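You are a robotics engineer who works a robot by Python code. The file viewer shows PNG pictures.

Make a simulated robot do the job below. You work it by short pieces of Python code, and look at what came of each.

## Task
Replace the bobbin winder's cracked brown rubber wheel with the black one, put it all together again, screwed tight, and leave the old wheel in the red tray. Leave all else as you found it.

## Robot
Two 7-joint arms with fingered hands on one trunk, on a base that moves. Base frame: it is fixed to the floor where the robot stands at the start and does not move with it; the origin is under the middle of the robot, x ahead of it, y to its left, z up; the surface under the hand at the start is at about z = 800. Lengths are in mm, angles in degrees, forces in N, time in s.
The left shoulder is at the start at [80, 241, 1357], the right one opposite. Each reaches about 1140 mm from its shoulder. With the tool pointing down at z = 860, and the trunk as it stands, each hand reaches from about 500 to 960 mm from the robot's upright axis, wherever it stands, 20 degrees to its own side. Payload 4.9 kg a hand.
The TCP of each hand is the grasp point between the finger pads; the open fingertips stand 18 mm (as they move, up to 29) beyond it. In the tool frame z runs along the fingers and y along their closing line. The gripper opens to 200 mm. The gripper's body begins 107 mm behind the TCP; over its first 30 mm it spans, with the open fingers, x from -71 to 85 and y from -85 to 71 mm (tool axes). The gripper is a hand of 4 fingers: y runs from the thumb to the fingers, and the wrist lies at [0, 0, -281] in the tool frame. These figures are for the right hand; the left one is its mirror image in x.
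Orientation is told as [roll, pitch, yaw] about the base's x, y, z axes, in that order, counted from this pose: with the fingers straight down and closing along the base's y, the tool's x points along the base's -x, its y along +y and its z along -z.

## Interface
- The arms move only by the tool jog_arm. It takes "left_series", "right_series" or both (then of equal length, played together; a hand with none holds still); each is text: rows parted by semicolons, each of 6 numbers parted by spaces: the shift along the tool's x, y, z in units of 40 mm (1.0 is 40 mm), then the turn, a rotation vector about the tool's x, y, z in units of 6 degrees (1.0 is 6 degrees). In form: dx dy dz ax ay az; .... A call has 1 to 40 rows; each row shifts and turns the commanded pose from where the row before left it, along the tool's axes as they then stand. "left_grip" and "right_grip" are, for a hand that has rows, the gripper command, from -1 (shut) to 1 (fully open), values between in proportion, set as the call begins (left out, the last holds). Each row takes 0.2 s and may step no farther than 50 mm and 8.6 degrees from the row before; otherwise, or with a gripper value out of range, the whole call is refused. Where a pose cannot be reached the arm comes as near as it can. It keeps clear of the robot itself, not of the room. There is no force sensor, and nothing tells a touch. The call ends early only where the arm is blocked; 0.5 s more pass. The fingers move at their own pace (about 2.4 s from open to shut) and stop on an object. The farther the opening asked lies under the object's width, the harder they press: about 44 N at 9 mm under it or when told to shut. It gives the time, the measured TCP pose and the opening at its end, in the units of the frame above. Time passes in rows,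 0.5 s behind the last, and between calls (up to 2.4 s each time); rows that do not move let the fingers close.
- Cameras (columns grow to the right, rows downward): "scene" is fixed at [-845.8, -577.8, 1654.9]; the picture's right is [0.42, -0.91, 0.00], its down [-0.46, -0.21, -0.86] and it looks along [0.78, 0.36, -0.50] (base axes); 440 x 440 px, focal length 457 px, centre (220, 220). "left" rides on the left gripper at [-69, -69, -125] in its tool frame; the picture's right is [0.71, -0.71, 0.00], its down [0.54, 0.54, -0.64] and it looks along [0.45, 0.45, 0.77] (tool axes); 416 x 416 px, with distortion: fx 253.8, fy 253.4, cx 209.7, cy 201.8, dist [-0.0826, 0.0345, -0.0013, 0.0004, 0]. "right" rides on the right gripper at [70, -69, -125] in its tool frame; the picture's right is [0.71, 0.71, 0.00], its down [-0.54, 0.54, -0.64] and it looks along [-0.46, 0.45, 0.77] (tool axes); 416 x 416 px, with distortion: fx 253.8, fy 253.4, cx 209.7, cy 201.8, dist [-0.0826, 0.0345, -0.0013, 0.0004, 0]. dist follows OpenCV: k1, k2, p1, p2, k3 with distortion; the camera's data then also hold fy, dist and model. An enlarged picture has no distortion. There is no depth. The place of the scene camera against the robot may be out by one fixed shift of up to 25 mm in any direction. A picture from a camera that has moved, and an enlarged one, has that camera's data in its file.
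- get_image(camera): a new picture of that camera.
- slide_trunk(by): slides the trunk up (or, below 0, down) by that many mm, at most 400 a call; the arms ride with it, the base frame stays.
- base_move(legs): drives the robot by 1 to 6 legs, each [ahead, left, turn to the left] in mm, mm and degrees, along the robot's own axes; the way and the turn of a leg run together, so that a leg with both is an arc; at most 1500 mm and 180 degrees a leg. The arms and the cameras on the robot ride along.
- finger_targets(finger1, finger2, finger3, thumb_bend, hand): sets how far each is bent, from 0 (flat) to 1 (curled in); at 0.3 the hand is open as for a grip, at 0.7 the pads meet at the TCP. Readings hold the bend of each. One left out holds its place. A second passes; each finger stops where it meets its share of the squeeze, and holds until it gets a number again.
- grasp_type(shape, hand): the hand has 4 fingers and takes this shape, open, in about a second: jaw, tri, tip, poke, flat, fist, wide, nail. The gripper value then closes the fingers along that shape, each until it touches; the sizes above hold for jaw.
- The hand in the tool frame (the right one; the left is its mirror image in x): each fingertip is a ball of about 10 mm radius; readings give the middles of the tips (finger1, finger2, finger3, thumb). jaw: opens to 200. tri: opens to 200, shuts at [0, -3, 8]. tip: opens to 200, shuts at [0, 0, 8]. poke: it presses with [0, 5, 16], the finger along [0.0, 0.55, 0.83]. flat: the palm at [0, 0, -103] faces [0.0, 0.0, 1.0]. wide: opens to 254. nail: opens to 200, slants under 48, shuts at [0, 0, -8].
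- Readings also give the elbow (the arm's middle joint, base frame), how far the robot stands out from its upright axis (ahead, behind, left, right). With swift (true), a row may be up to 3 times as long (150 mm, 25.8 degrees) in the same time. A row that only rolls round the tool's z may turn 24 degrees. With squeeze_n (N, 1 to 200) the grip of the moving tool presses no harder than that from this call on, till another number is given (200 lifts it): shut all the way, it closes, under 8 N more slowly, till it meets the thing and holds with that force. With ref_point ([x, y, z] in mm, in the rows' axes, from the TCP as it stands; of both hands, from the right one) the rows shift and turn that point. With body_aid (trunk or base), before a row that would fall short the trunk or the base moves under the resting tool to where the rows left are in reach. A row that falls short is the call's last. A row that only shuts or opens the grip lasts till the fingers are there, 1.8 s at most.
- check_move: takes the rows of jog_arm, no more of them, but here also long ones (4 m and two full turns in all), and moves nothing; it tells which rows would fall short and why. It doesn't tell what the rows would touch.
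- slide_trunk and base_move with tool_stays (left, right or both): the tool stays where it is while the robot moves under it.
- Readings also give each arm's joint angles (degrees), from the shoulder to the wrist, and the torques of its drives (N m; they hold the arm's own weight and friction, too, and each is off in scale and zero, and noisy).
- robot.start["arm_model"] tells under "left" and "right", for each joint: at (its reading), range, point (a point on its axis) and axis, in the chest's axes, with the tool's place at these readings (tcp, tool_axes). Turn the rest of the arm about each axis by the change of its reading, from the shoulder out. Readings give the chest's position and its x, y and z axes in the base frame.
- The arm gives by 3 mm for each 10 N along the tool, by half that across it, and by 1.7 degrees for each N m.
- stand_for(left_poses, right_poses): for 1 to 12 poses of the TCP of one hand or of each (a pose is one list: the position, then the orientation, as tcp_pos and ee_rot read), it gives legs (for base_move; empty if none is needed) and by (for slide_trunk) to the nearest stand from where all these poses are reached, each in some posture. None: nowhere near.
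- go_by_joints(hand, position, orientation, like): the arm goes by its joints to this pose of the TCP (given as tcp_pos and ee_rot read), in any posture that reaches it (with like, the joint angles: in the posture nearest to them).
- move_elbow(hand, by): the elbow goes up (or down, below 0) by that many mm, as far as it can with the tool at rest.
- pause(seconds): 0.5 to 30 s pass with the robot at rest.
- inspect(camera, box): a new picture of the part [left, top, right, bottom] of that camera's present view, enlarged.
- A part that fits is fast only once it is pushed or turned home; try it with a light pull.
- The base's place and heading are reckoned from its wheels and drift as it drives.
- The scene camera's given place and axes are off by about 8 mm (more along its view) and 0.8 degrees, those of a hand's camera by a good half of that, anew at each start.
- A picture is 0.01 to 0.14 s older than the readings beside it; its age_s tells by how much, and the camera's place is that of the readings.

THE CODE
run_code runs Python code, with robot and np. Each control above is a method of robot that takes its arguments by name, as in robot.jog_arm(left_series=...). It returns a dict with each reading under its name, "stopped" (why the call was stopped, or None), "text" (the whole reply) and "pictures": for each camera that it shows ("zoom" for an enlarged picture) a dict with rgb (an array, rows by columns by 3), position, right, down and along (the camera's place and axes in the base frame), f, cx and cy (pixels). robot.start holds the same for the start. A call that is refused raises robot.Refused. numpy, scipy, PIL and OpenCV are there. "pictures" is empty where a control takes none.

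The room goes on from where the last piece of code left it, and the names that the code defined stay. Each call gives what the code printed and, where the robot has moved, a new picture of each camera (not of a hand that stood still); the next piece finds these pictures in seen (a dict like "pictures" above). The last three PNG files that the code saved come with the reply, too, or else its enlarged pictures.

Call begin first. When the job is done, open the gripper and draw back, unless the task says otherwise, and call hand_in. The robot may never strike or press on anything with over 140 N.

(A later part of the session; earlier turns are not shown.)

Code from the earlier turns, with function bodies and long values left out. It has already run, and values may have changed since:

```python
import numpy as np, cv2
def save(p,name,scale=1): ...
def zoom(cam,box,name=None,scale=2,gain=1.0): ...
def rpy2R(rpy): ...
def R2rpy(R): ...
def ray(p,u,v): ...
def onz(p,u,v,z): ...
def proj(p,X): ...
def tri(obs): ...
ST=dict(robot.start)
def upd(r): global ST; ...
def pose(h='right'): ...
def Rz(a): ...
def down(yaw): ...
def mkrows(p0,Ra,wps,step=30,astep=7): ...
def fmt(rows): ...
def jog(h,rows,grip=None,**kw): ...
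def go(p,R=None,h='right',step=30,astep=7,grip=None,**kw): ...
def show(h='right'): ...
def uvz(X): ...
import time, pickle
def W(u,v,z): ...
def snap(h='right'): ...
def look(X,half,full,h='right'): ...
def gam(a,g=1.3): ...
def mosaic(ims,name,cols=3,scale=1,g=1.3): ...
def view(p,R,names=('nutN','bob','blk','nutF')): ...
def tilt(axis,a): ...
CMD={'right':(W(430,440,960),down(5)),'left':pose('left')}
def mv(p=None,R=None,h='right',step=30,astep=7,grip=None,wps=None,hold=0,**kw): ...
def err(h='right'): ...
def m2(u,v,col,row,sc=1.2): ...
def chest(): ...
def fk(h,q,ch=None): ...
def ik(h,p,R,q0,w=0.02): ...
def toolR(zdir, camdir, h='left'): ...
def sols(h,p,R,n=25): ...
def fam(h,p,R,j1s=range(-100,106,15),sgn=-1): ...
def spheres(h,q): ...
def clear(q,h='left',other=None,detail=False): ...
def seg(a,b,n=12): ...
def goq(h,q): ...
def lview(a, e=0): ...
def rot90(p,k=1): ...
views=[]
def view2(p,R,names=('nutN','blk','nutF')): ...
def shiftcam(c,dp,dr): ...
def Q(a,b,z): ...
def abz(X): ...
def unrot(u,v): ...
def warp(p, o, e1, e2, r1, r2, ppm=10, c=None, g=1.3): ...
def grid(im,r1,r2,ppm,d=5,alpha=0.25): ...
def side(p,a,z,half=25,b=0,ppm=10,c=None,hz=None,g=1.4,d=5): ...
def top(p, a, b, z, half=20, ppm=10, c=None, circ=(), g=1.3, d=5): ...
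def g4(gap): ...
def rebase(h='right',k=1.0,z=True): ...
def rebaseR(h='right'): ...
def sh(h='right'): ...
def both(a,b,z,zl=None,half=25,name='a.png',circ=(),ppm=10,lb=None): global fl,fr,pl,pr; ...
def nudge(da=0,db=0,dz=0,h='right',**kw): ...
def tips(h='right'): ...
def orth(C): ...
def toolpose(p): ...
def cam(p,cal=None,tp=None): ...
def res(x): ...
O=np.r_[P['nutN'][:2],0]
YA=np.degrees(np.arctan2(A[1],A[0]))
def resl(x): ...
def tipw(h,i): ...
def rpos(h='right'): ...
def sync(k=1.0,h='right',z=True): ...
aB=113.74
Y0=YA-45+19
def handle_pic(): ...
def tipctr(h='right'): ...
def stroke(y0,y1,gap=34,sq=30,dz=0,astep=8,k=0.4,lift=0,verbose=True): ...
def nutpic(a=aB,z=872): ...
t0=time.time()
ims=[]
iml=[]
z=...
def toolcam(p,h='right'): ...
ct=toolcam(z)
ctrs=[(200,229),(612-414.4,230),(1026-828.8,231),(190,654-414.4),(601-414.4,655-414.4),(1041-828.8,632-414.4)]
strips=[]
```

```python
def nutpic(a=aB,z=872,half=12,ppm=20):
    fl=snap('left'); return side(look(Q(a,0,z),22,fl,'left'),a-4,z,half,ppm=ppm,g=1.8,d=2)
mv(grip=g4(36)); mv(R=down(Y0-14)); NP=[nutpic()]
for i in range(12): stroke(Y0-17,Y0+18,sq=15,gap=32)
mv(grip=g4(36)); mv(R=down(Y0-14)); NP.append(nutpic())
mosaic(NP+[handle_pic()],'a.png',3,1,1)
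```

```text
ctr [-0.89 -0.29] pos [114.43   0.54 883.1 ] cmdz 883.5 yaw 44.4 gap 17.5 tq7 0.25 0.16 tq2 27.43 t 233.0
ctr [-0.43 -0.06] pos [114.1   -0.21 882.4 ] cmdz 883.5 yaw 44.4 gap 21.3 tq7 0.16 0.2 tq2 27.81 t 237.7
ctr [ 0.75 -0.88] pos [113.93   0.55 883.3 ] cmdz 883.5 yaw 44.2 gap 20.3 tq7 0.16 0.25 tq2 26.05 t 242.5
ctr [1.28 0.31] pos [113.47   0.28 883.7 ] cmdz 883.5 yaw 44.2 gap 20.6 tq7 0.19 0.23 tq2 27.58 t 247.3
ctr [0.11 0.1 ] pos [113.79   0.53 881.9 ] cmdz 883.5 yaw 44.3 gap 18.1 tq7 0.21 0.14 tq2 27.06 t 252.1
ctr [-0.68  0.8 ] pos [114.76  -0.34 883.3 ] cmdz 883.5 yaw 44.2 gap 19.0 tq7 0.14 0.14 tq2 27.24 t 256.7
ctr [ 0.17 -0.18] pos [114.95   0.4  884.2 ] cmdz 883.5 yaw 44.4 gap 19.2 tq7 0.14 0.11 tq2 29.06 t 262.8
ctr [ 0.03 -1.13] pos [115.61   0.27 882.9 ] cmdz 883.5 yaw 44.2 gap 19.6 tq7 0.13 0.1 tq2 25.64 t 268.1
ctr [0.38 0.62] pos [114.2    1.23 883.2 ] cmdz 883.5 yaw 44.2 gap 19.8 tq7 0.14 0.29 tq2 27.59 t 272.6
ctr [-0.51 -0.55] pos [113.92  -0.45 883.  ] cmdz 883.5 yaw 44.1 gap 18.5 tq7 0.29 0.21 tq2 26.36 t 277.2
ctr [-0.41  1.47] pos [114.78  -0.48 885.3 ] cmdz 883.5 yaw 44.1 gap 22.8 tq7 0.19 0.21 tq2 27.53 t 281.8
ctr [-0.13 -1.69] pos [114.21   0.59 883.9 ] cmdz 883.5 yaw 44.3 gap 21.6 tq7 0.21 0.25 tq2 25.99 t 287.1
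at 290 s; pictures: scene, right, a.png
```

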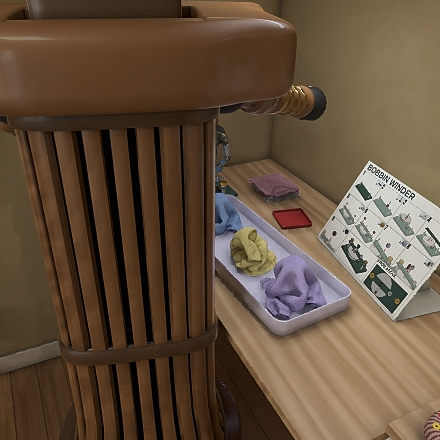

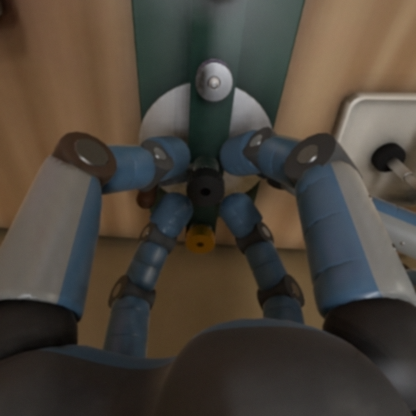

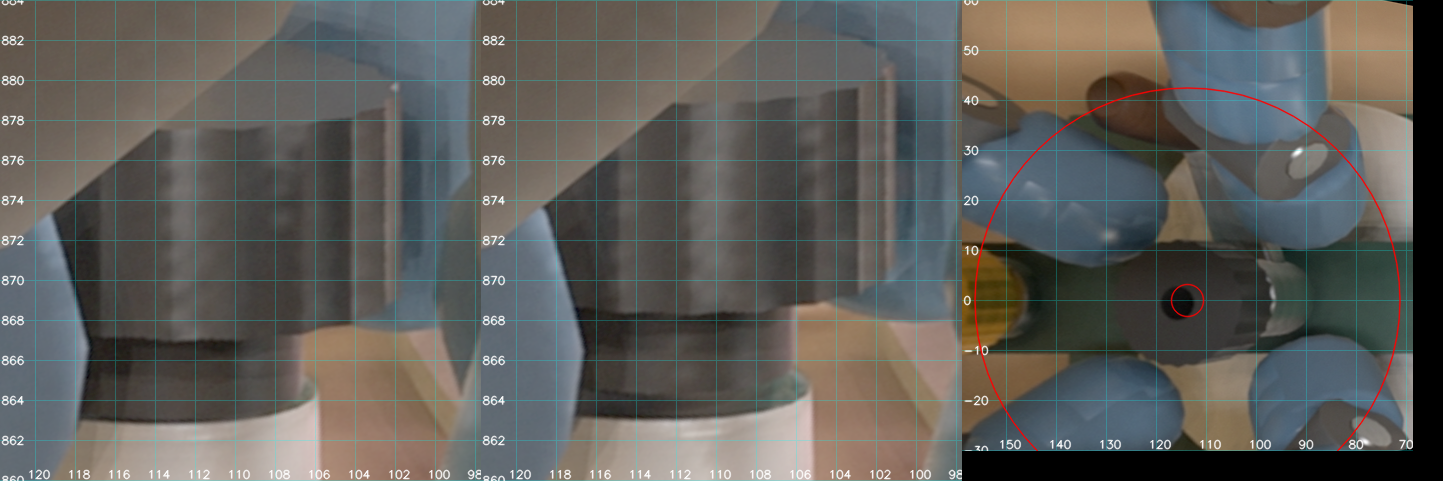

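```python
nudge(dz=1.0)
for i in range(20): stroke(Y0-18,Y0+19,sq=15,gap=32,dz=0.1,verbose=(i%4==3))
mv(grip=g4(36)); mv(R=down(Y0-14)); NP.append(nutpic())
mosaic(NP[-2:]+[handle_pic()],'a.png',3,1,1)
```

```text
ctr [-0.25 -0.1 ] pos [114.47   1.4  883.9 ] cmdz 884.9 yaw 45.4 gap 20.7 tq7 0.19 0.25 tq2 26.79 t 313.6
ctr [0.19 1.02] pos [114.12  -0.35 883.9 ] cmdz 885.3 yaw 45.4 gap 22.2 tq7 0.27 0.23 tq2 26.04 t 333.6
ctr [-0.14 -0.07] pos [115.24   0.93 883.7 ] cmdz 885.7 yaw 45.4 gap 20.0 tq7 0.2 0.22 tq2 27.26 t 353.7
ctr [ 0.02 -0.74] pos [115.15   1.63 883.9 ] cmdz 886.1 yaw 45.4 gap 20.2 tq7 0.15 0.16 tq2 26.7 t 375.1
ctr [ 0.03 -0.39] pos [113.9    0.83 885.1 ] cmdz 886.5 yaw 45.1 gap 20.7 tq7 0.19 0.23 tq2 26.55 t 394.3
at 397 s; pictures: scene, a.png
```

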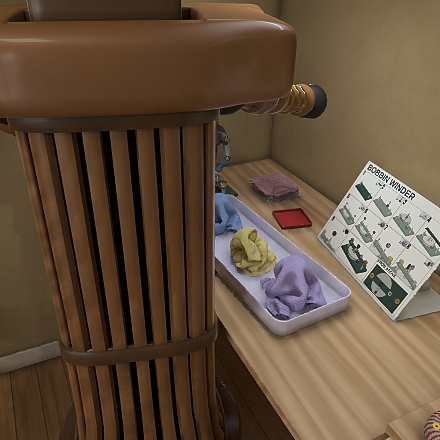

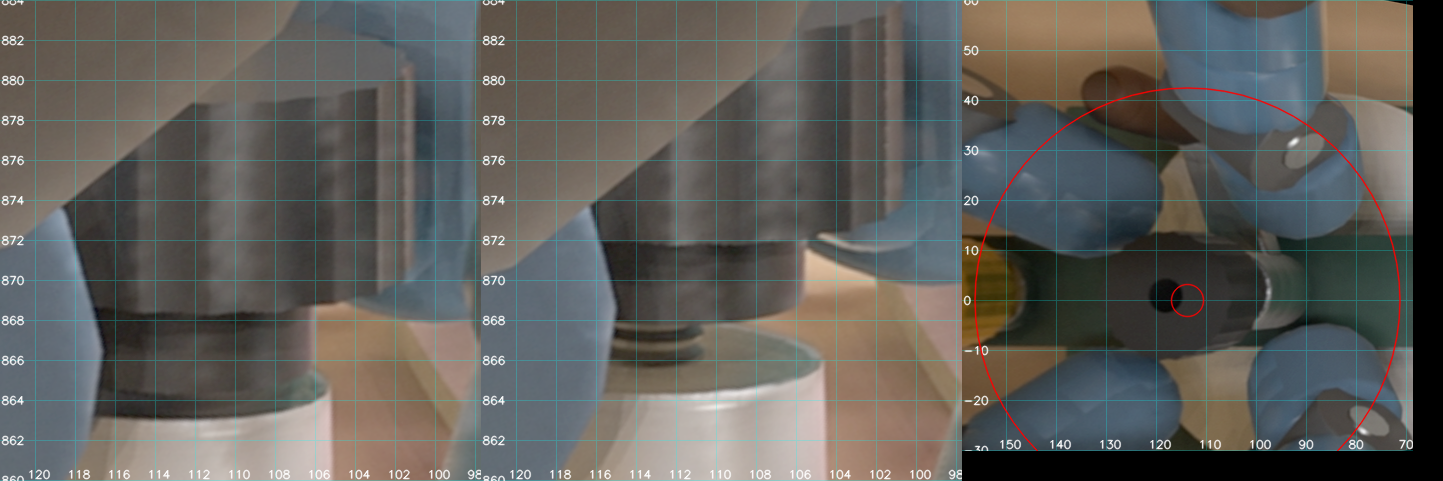

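```python
nudge(dz=1.0)
for i in range(20): stroke(Y0-19,Y0+20,sq=15,gap=32,dz=0.12,verbose=(i%4==3))
mv(grip=g4(36)); mv(R=down(Y0-14)); NP.append(nutpic())
mosaic(NP[-2:]+[handle_pic()],'a.png',3,1,1)
```

```text
ctr [0.74 0.53] pos [114.04   0.85 885.6 ] cmdz 888.0 yaw 46.1 gap 33.9 tq7 0.14 0.26 tq2 26.86 t 412.2
ctr [-0.18  0.11] pos [113.82   2.03 885.9 ] cmdz 888.5 yaw 46.3 gap 34.3 tq7 0.12 0.19 tq2 26.44 t 426.3
ctr [-0.42  0.07] pos [113.58   1.08 885.7 ] cmdz 888.9 yaw 46.4 gap 29.7 tq7 0.16 0.19 tq2 27.23 t 441.5
ctr [-0.49  0.5 ] pos [114.37   0.46 886.3 ] cmdz 889.4 yaw 46.2 gap 30.8 tq7 0.15 0.04 tq2 27.31 t 456.8
ctr [0.11 0.11] pos [114.34   2.38 885.1 ] cmdz 889.9 yaw 46.4 gap 29.1 tq7 0.2 0.22 tq2 26.91 t 472.3
at 475 s; pictures: scene, a.png
```

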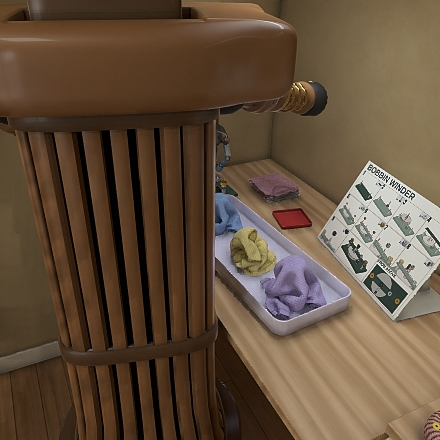

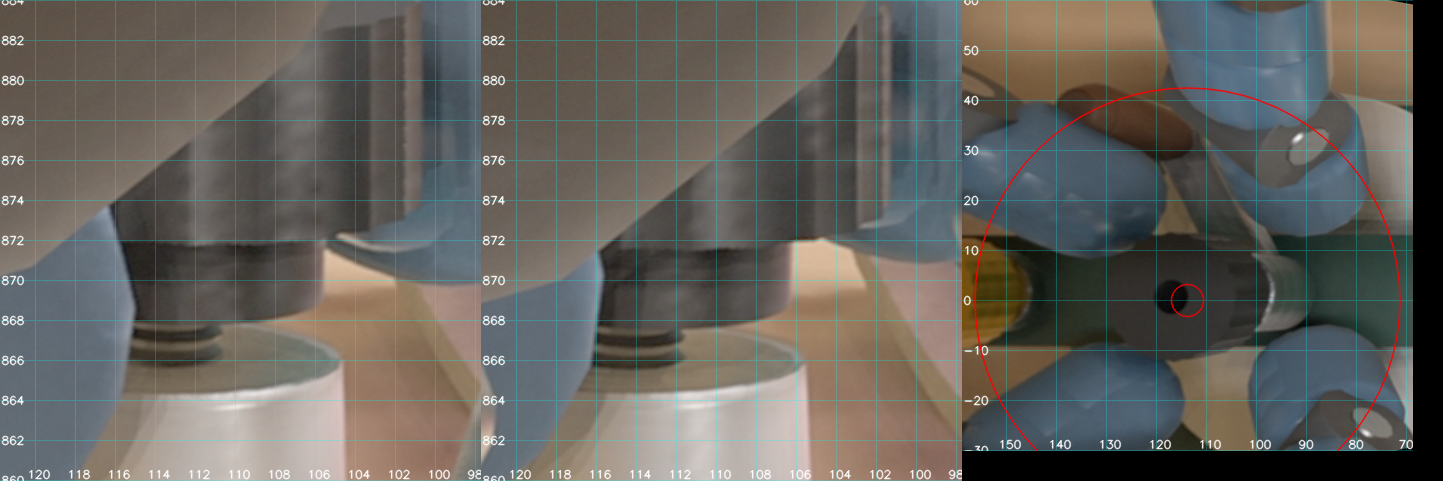

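```python
Y0=36
mv(R=down(Y0)); sh(); print(sync(0.0)); 
for i in range(3): stroke(Y0-15,Y0+15,sq=15,gap=32,dz=0.1)
mv(grip=g4(36)); mv(R=down(Y0-10)); sh(); NP.append(nutpic())
mosaic(NP[-2:]+[handle_pic()],'a.png',3,1,1); print(ST['chest position'],ST['left_tcp_pos'],ST['left_ee_rot'])
```

```text
right abz [114.08   1.07 884.1 ] rot [0.2, 0.0, 35.8] err [-1.05  1.61 -5.8 ] gap 37.3 t 476.3
[-1.06  1.43 -6.16]
ctr [-0.04  0.45] pos [114.85   1.74 883.7 ] cmdz 890.0 yaw 50.9 gap 20.5 tq7 0.11 0.2 tq2 27.18 t 480.4
ctr [ 0.47 -0.77] pos [114.79   0.52 884.2 ] cmdz 890.1 yaw 50.9 gap 18.8 tq7 0.27 0.17 tq2 26.7 t 485.2
ctr [-0.72  0.03] pos [114.62   0.78 884.3 ] cmdz 890.2 yaw 51.2 gap 22.3 tq7 0.21 0.26 tq2 26.21 t 489.8
right abz [113.07   0.08 886.8 ] rot [0.0, 0.1, 26.1] err [-1.95  0.75 -3.4 ] gap 35.8 t 492.5
[-63.6, 1.7, 1356.0] [519.3, 247.2, 819.8] [-0.1, 2.9, 142.4]
at 493 s; pictures: scene, right, a.png
```

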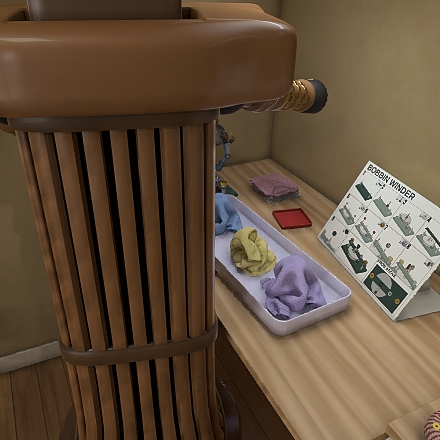

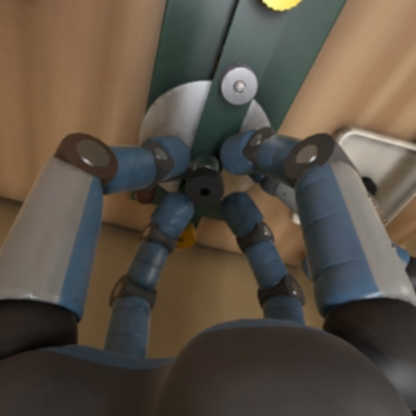

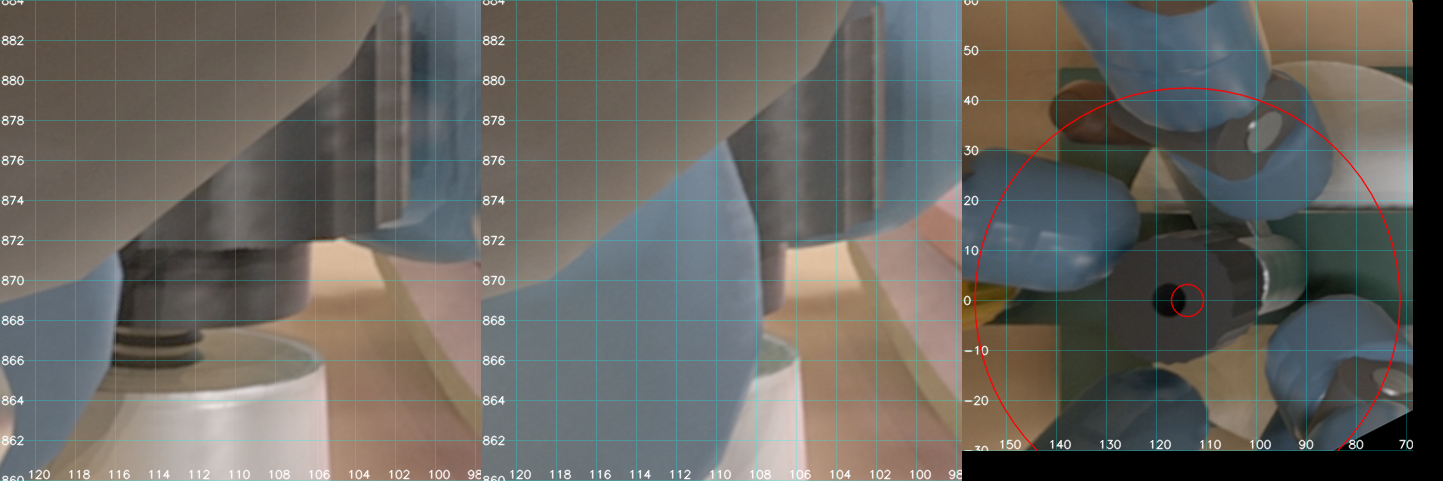

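```python
mv(R=down(Y0-14)); print(sync(1.0)); mv(Q(aB,0,887.5)); sh()
mv(grip=-1,squeeze_n=15); sh(); tips(); print(ST['right_joint torques'][1])
ims=[nutpic()]
for i in range(2):
    nudge(dz=3); sh(); print(ST['right_joint torques'][1]); ims.append(nutpic())
mosaic(ims,'a.png',3,1,1)
```

```text
[-1.69  1.16 -4.47]
right abz [114.67  -0.78 886.8 ] rot [0.0, 0.2, 22.1] err [ 0.93 -0.78 -0.7 ] gap 35.8 t 493.9
right abz [114.42  -0.46 886.8 ] rot [0.0, 0.2, 22.1] err [ 0.68 -0.46 -0.7 ] gap 18.2 t 495.0
  tips [19.8 20.3 20.4 20.6] z [8.8 7.9 8.9 8.9] ctr ab [0.18 0.28]
25.95
right abz [113.81   0.39 890.3 ] rot [0.0, 0.3, 22.1] err [ 0.07  0.39 -0.2 ] gap 17.5 t 495.7
26.51
right abz [114.23  -0.05 893.5 ] rot [0.0, 0.2, 22.1] err [ 0.49 -0.05  0.  ] gap 17.5 t 496.2
26.62
at 496 s; pictures: scene, right, a.png
```

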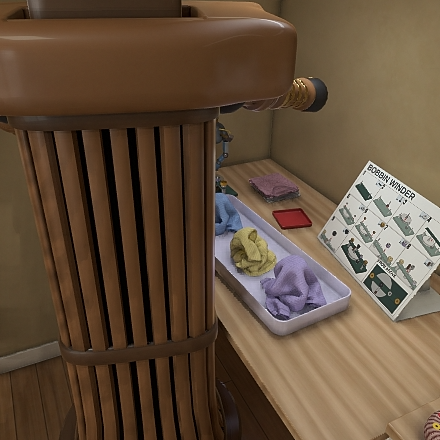

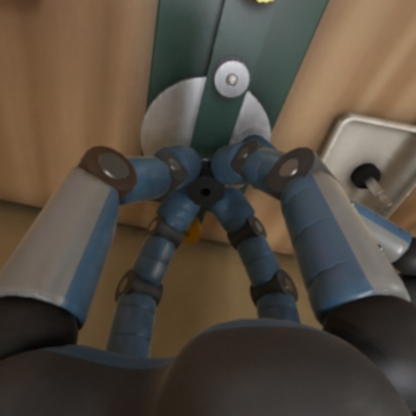

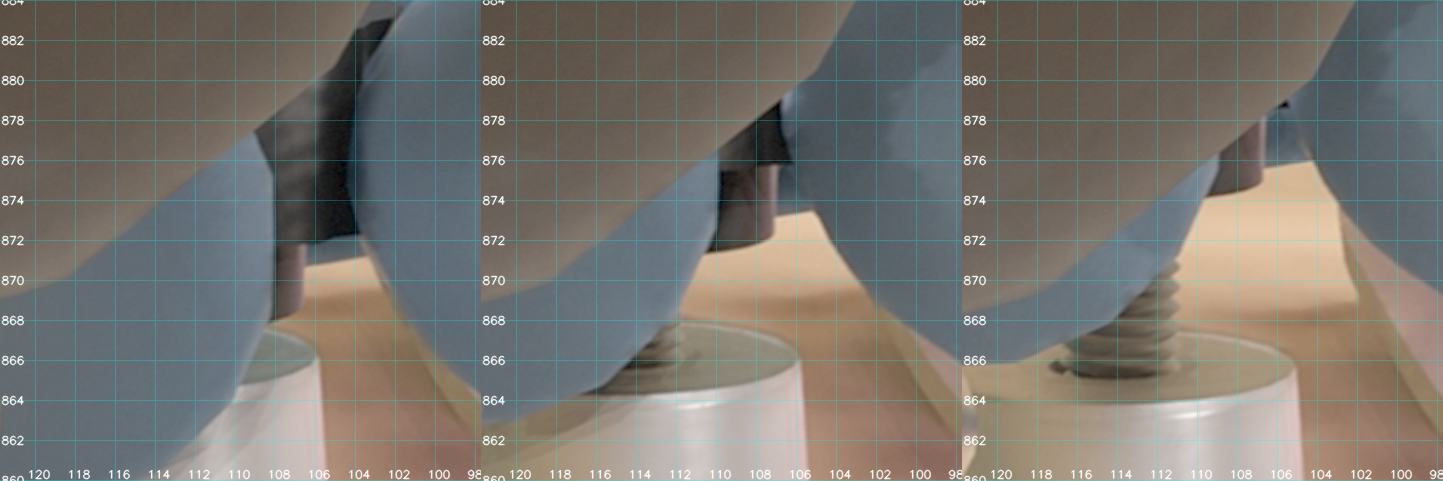

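```python
nudge(dz=12,step=4); nudge(dz=40,step=15); sh(); tips()
nudge(dz=25,h='left',step=8); sh('left'); rebaseR('left'); sync(1.0,'left')
fl=snap('left'); p1=look(Q(-15,-54,806),25,fl,'left'); p2=look(Q(113.7,0,868),25,fl,'left')
fr=snap(); p3=look(Q(113.7,0,870),25,fr)
f0=views[5]['full']
mosaic([side(p1,-10,808,20,b=-52),side(p2,113.7,868,20),gam(zoom('right',[172,155,242,225])['rgb'],1.8)],'a.png',3,1,1)
mosaic([top(views[4]['nutN'],-10,0,813.5,25,8),top(views[1]['nutN'],-15,45,813.5,15,13),top(views[3]['nutN'],-15,-45,813.5,15,13),top(views[1]['nutF'],200,45,813.5,15,13),top(views[3]['nutF'],200,-45,813.5,15,13)],'b.png',3,1,1)
```

```text
right abz [115.64   0.63 946.7 ] rot [0.0, 0.2, 22.1] err [1.9  0.63 1.2 ] gap 17.7 t 498.3
  tips [18.2 19.4 19.1 17.1] z [7.9 6.9 8.3 8.1] ctr ab [ 0.97 -0.77]
left abz [ 106.7  -180.16  837.5 ] rot [-0.1, 0.1, 142.6] err [ 0.7   1.34 -1.  ] gap 171.1 t 499.5
at 499 s; pictures: scene, right, left, a.png, b.png
```

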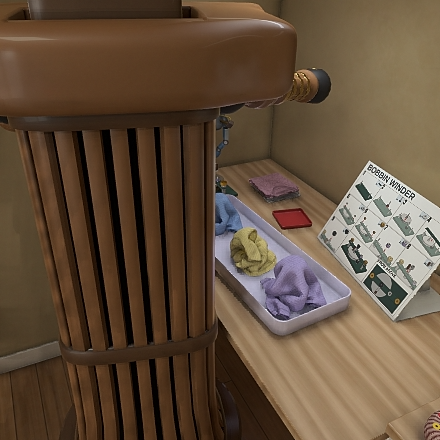

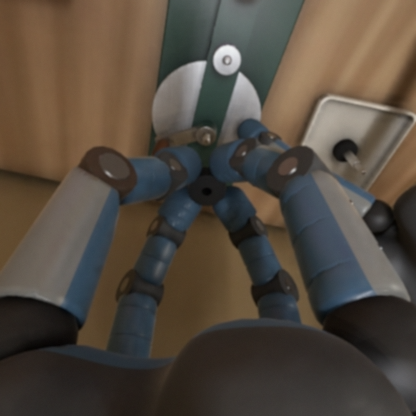

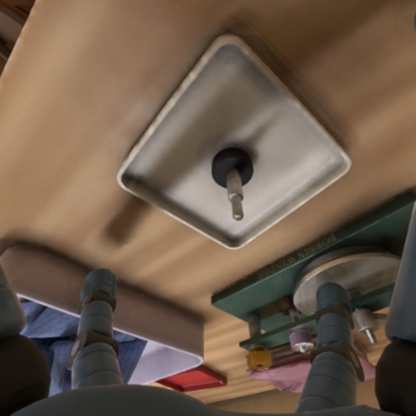

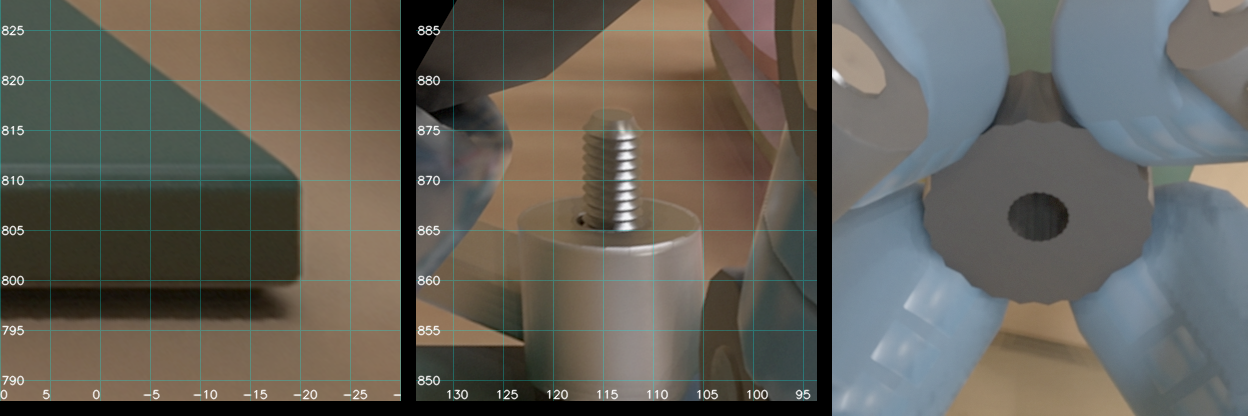

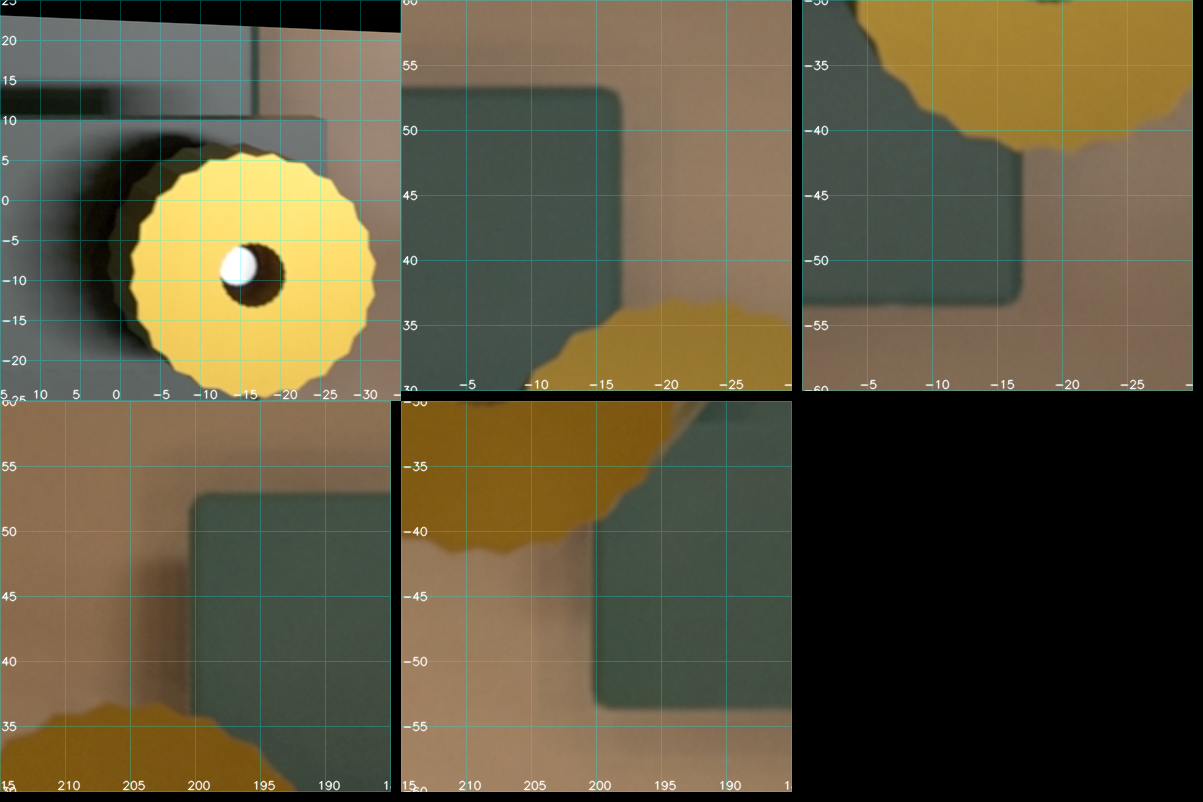

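```python
mv(Q(-130,66,950),step=25); sync(0.8)
mv(Q(-130,66,850),step=20); print(sync(0.8))
mv(Q(-130,66,828),step=10); print(sync(0.5))
def feel(z1,dz=1.5,h='right'):
    z=CMD[h][0][2]
    while z>z1+1e-6:
        z=max(z-dz,z1); p=CMD[h][0].copy(); p[2]=z; mv(p,h=h)
        print('cmd %.1f  z %.1f  dz %.1f'%(z,rpos(h)[2],rpos(h)[2]-z),ST[h+'_joint torques'][1:4],ST[h+'_ee_rot'][:2])
feel(817.5)
fr=snap(); mosaic([fr,zoom('right',[172,155,242,225])],'a.png',2,1,1.5)
```

```text
[-0.32  0.27 -1.27]
[-1.27 -1.32  0.31]
cmd 826.7  z 826.6  dz -0.1 [22.25, 6.52, 0.52] [0.0, 0.3]
cmd 825.2  z 826.5  dz 1.3 [22.29, 6.64, 1.39] [0.0, 0.2]
cmd 823.7  z 823.7  dz 0.0 [21.79, 6.22, 0.82] [0.0, 0.3]
cmd 822.2  z 823.3  dz 1.1 [21.9, 6.11, 0.95] [0.0, 0.3]
cmd 820.7  z 821.4  dz 0.7 [22.33, 6.16, 0.61] [0.0, 0.3]
cmd 819.2  z 820.4  dz 1.3 [21.87, 6.07, 0.9] [0.0, 0.3]
cmd 817.7  z 819.0  dz 1.3 [21.69, 5.73, 0.61] [0.0, 0.3]
cmd 817.5  z 818.9  dz 1.4 [21.94, 5.55, 0.35] [0.0, 0.3]
at 508 s; pictures: scene, right, a.png
```

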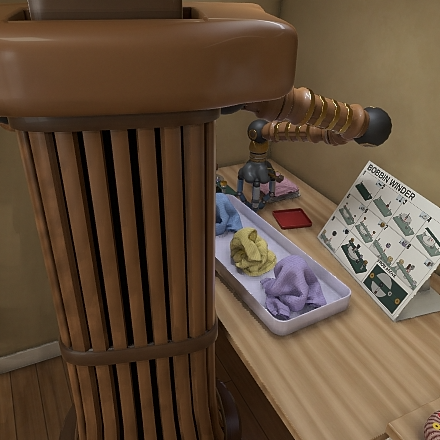

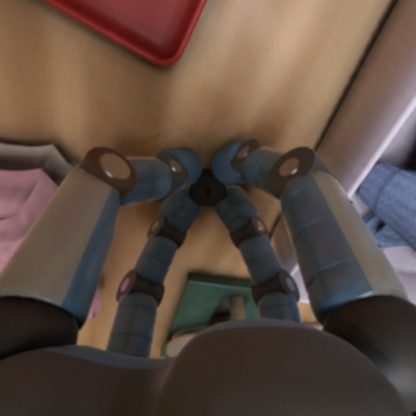

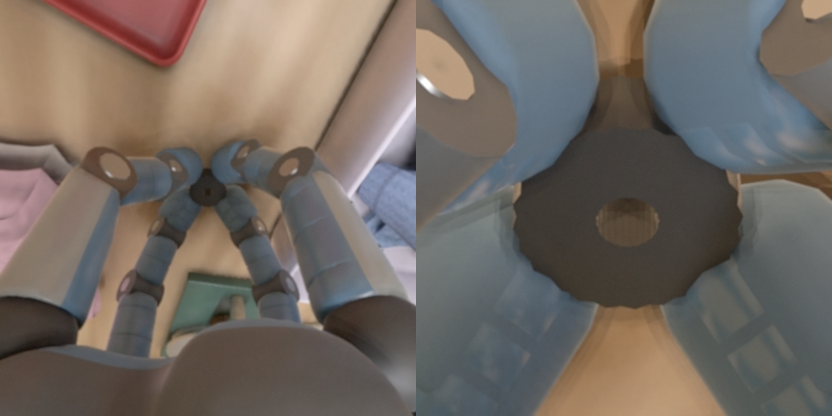

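```python
feel(813,1.5)
fr=snap(); mosaic([zoom('right',[172,155,242,225])],'a.png',2,1,1.5)
```

```text
cmd 816.0  z 818.8  dz 2.8 [21.01, 4.13, 0.35] [0.0, 0.3]
cmd 814.5  z 818.7  dz 4.2 [20.82, 3.35, -0.62] [0.0, 0.2]
cmd 813.0  z 818.6  dz 5.6 [19.88, 2.65, -1.3] [0.0, 0.3]
at 509 s; pictures: scene, a.png
```

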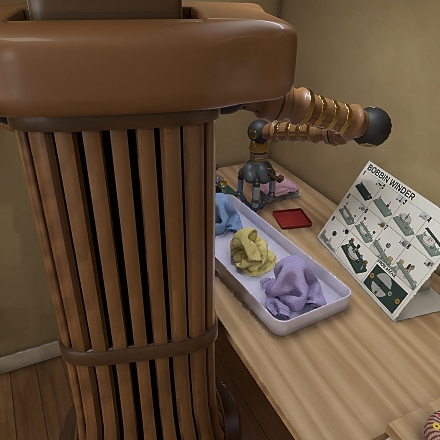

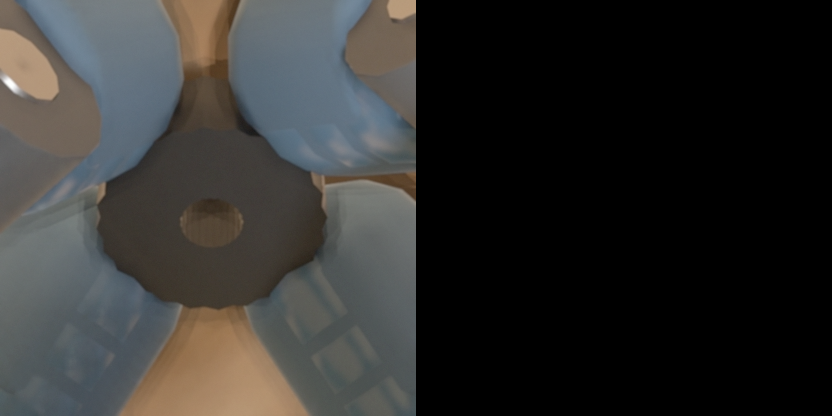

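```python
ZT=800.8
p=CMD['right'][0].copy(); p[2]=818.5; mv(p); mv(grip=g4(40)); nudge(dz=35,step=12); 
fr=snap(); ims=[top(look(Q(-130,66,815),25,fr),-130,66,ZT+15,20,circ=[(-130,66,12.5)])]
mv(Q(-60,66,960),down(YA-45),step=25)
# left hand back to the side view
mv(Q(106,-184,985),h='left',step=25); mv(h='left',grip=0.5)
LV=(W(185,478,912),lview(25,8))
mv(W(170,478,990),LV[1],h='left',astep=6); sync(1,'left'); mv(LV[0],h='left',step=20); show('left'); print([tipw('left',i) for i in range(4)])
fl=snap('left'); ims.append(side(look(Q(113.7,0,860),35,fl,'left'),113.7,860,30,ppm=6.67))
mosaic(ims,'a.png',2,1,1)
```

```text
left [447.7, 249.0, 911.6] [-78.9, 44.7, 82.8] gap 147.6 J [77.2, 35.2, -130.2, 116.5, -16.9, -12.9, -91.3] elb [-207.1, 470.0, 973.7] t 521.7
[array([ 117.88, -260.4 ,  850.72]), array([   6.98, -213.66,  850.88]), array([  12.64, -198.48,  970.28]), array([ 124.2 , -246.03,  970.11])]
at 522 s; pictures: scene, right, left, a.png
```

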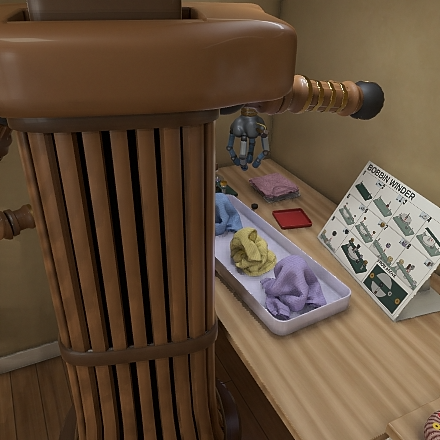

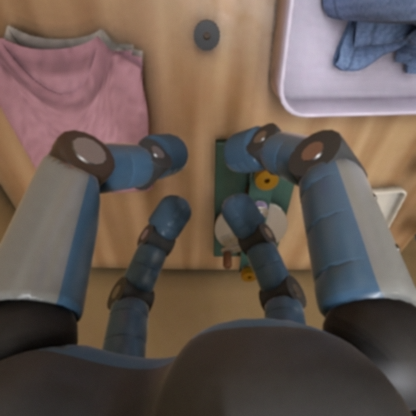

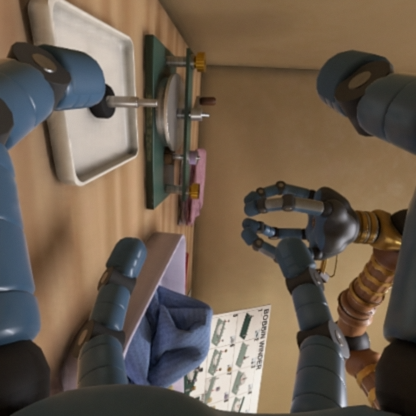

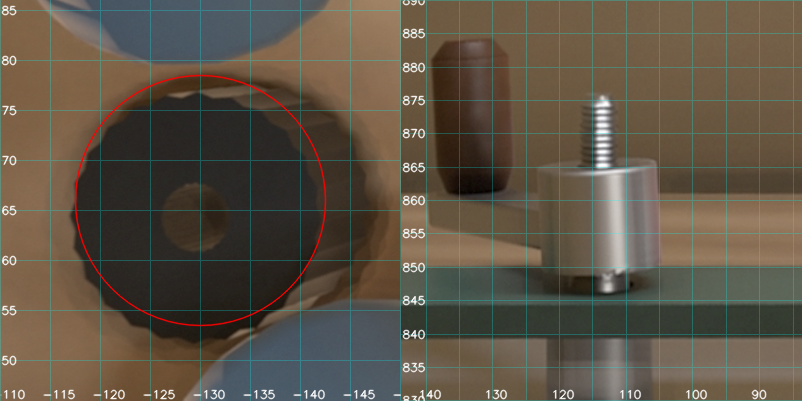

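```python
LOC={'blk':np.array([-129.5,64.3])}
mv(Q(150,0,940),down(YA-45),step=25,grip=0.3,hold=2)
fr=snap(); pr=look(Q(aB,0,865),14,fr); pr2=look(Q(aB+8,18,865),40,fr)
ims=[top(pr,aB,0,865,12,17,d=2),top(pr2,aB+8,20,856,35,5.8)]
mv(Q(120,20,960))
for shp in ('tri','tip','nail'):
    upd(robot.grasp_type(shape=shp,hand='right')); print(shp,ST['right_finger_gap'],ST['right_fingertips'],ST['right_bend'])
    mv(grip=g4(20),hold=1); print('   ',ST['right_finger_gap'],ST['right_fingertips'],ST['right_bend']); ims.append(snap())
    if shp=='tri': mv(Q(60,20,980))
mosaic(ims,'a.png',3,1,1)
```

```text
tri 195.0 [[109.6, 0.4, 8.7], [0.0, 109.1, 7.4], [-108.5, 0.2, 8.8], [0.2, -110.1, 9.1]] [0.3, 0.3, 0.3, 0.31]
    20.6 [[18.1, 0.1, 7.5], [-0.2, 18.0, 8.2], [-17.5, -0.1, 6.9], [0.1, -20.1, 8.8]] [0.67, 0.67, 0.67, 0.66]
tip 190.1 [[141.1, 0.5, -8.8], [0.2, 106.1, 8.4], [-142.5, -0.4, -9.5], [0.2, -105.6, 9.8]] [0.0, 0.31, 0.0, 0.32]
    19.1 [[145.2, -0.4, -12.4], [-0.1, 19.0, 7.4], [-144.7, -0.2, -13.3], [-0.4, -20.5, 7.3]] [0.0, 0.66, 0.0, 0.66]
nail 189.1 [[145.2, -0.4, -12.4], [0.2, 108.1, 8.9], [-146.3, -0.1, -13.1], [-0.4, -107.0, 8.8]] [0.0, 0.31, 0.0, 0.32]
    19.8 [[141.3, -0.3, -9.3], [0.2, 18.9, -8.2], [-146.3, -0.1, -13.1], [0.1, -20.5, -8.1]] [0.0, 0.72, 0.0, 0.61]
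at 541 s; pictures: scene, right, a.png
```

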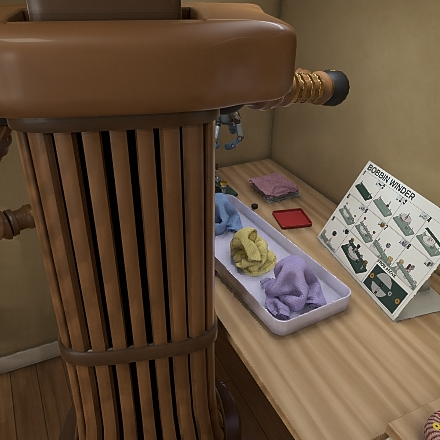

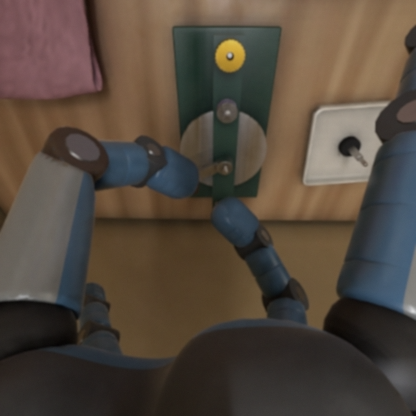

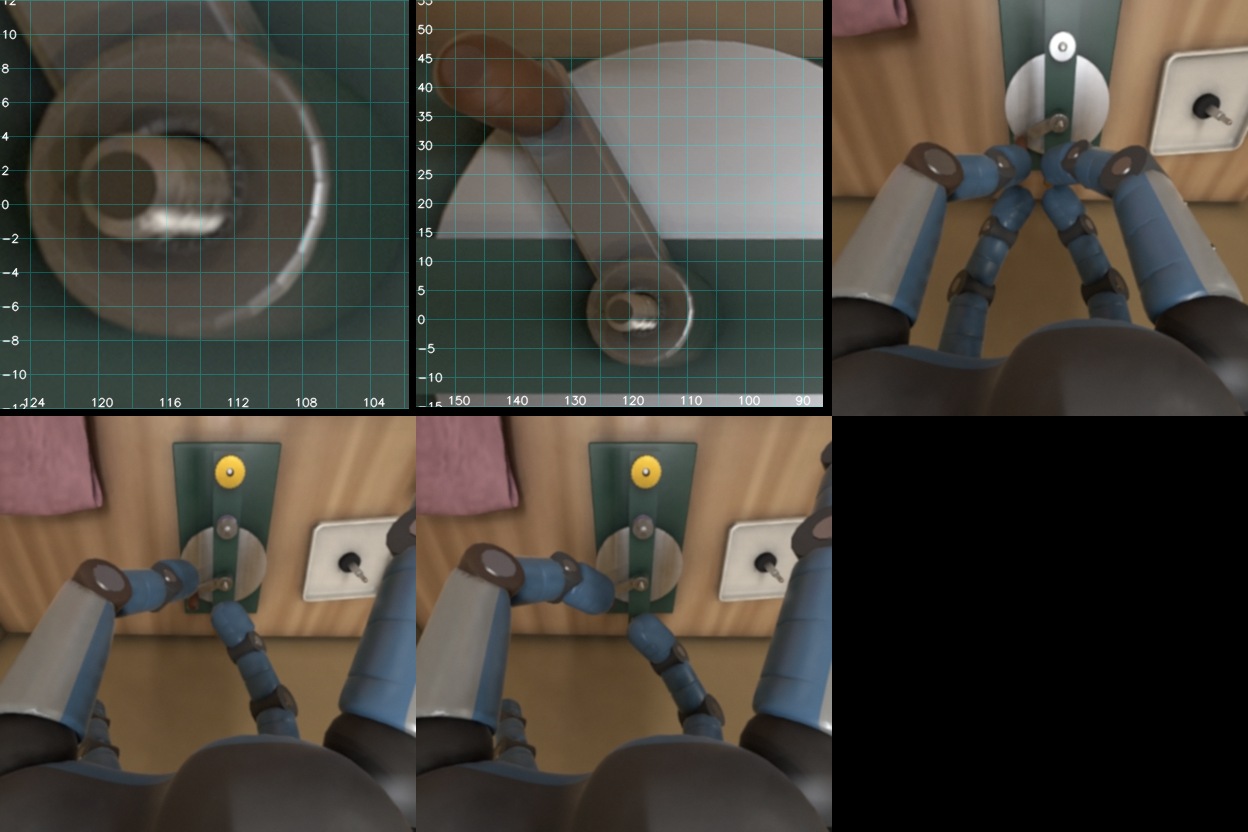

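```python
upd(robot.grasp_type(shape='jaw',hand='right'))
YC=-7.2
mv(Q(aB,0,930),down(YC),grip=g4(50),squeeze_n=12,hold=3); print(sync(0.8))
def ft(f1,f2,f3,th,n=1,h='right'):
    for i in range(n): r=upd(robot.finger_targets(finger1=f1,finger2=f2,finger3=f3,thumb_bend=th,hand=h))
    return r
ft(0.625,0.625,0.46,0.625); tips()
mv(Q(aB,0,895),step=12); print(sync(0.6))
mv(Q(aB,0,878),step=8); print(sync(0.0))
both(aB,10,865,865,45,ppm=6,circ=[(aB,0,9)],lb=0)
```

```text
[1.53 0.01 0.27]
  tips [38.  41.8 69.2 36.7] z [ 9.8 10.8  9.3 10. ] ctr ab [10.16 12.11]
[ 0.75 -0.43 -0.4 ]
[-1.93  1.34  0.43]
at 547 s; pictures: scene, right, a.png
```

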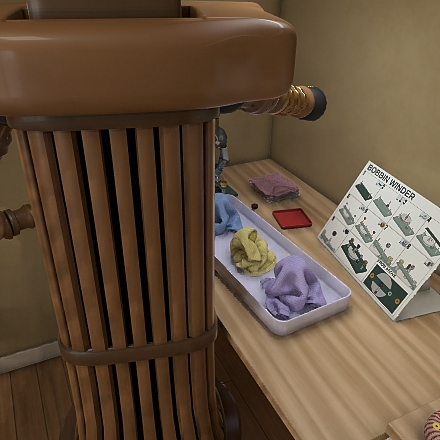

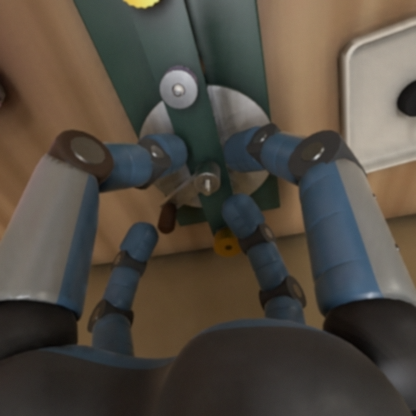

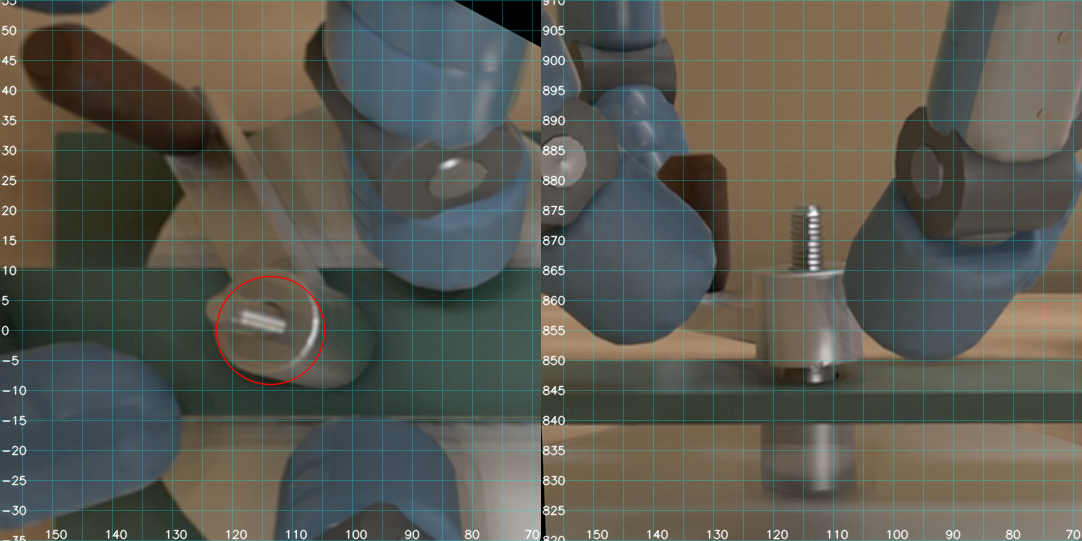

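```python
tips()
nudge(2.2,-1.0,-8.3,step=5); print(sync(0.0)); 
ft(0.655,0.655,0.49,0.655,2); tips()
ft(0.72,0.72,0.58,0.72,3); tips(); print(ST['right_fingertips']); sh()
both(aB,10,865,865,45,'a.png',ppm=6,circ=[(aB,0,9)],lb=0)
nudge(dz=5,step=2.5); sh(); tips()
both(aB,10,870,865,45,'b.png',ppm=6,circ=[(aB,0,9)],lb=0)
```

```text
tips [30.9 29.5 69.2 29.8] z [7.8 7.9 9.3 7.4] ctr ab [ 9.65 16.54]
[-1.64 -0.84  2.19]
  tips [22.1 21.7 63.3 21.5] z [8.3 8.8 7.8 8.1] ctr ab [10.6  17.66]
  tips [13.6 21.2 59.9 14.3] z [ 8.8 11.3  8.9  9.9] ctr ab [14.76 18.17]
[[13.6, 0.9, 8.8], [0.0, 21.2, 11.3], [-59.9, 0.2, 8.9], [-0.2, -14.3, 9.9]]
right abz [112.46  -0.21 872.3 ] rot [-0.1, 0.2, -7.1] err [-3.48  0.79  2.6 ] gap 3.8 t 553.0
right abz [111.88  -0.14 876.3 ] rot [-0.1, 0.3, -7.0] err [-4.06  0.86  1.6 ] gap 4.0 t 553.9
  tips [13.3 21.2 59.9 14.3] z [ 8.2 11.3  8.9  9.9] ctr ab [14.86 18.27]
at 554 s; pictures: scene, right, a.png, b.png
```

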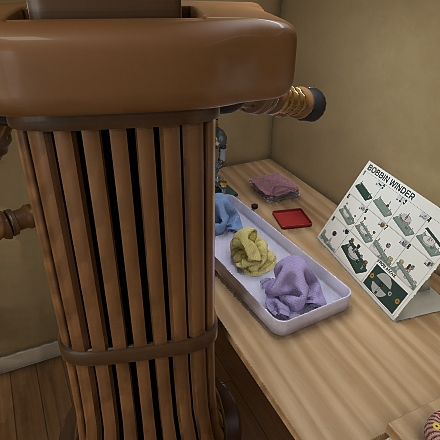

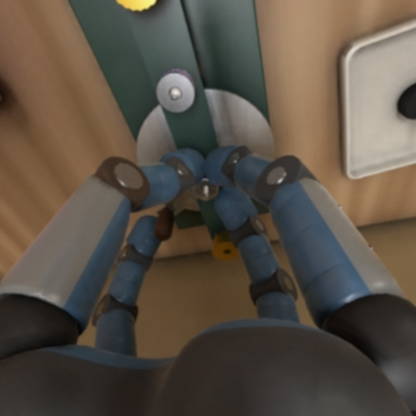

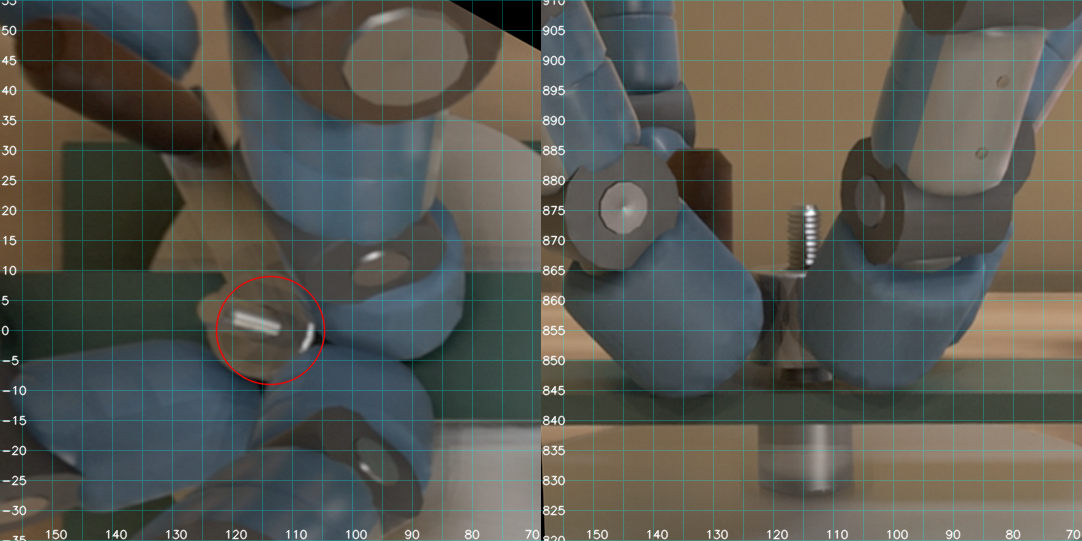

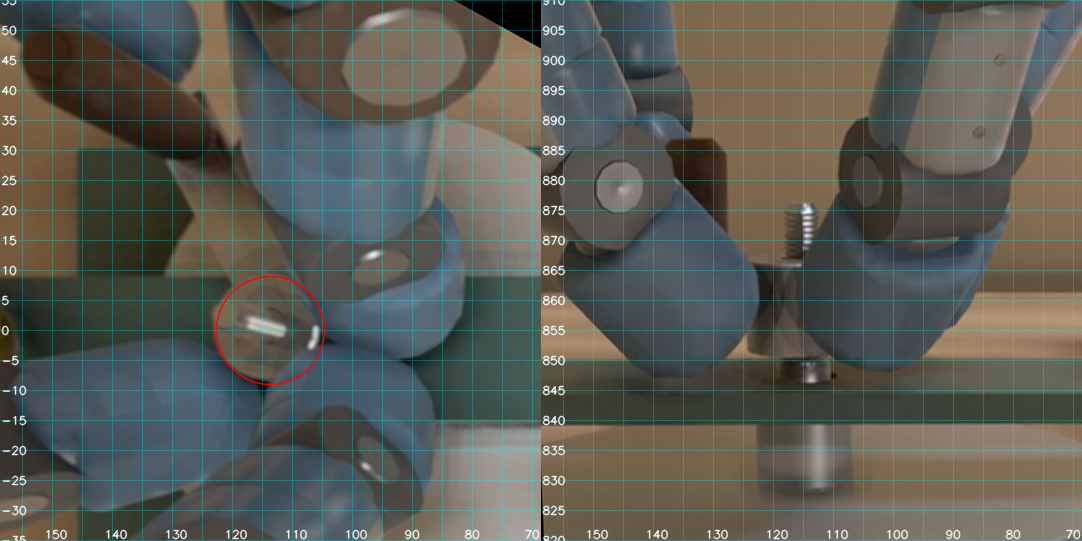

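```python
nudge(-2.5,0.6,0); sh(); tips()
nudge(dz=4,step=2); sh(); tips()
both(aB,10,872,865,45,'a.png',ppm=6,circ=[(aB,0,9)],lb=0)
```

```text
right abz [111.06  -0.39 875.9 ] rot [0.0, 0.2, -7.0] err [-2.38  0.01  1.2 ] gap 3.4 t 554.6
  tips [13.  21.2 60.1 12.5] z [ 9.1 11.3  7.7  9.1] ctr ab [15.77 18.03]
right abz [109.85   0.17 880.8 ] rot [0.1, 0.1, -7.1] err [-3.59  0.57  2.1 ] gap 1.5 t 555.4
  tips [12.  21.2 60.1 12.5] z [ 8.1 11.3  7.7  8.9] ctr ab [15.99 18.49]
at 555 s; pictures: scene, right, a.png
```

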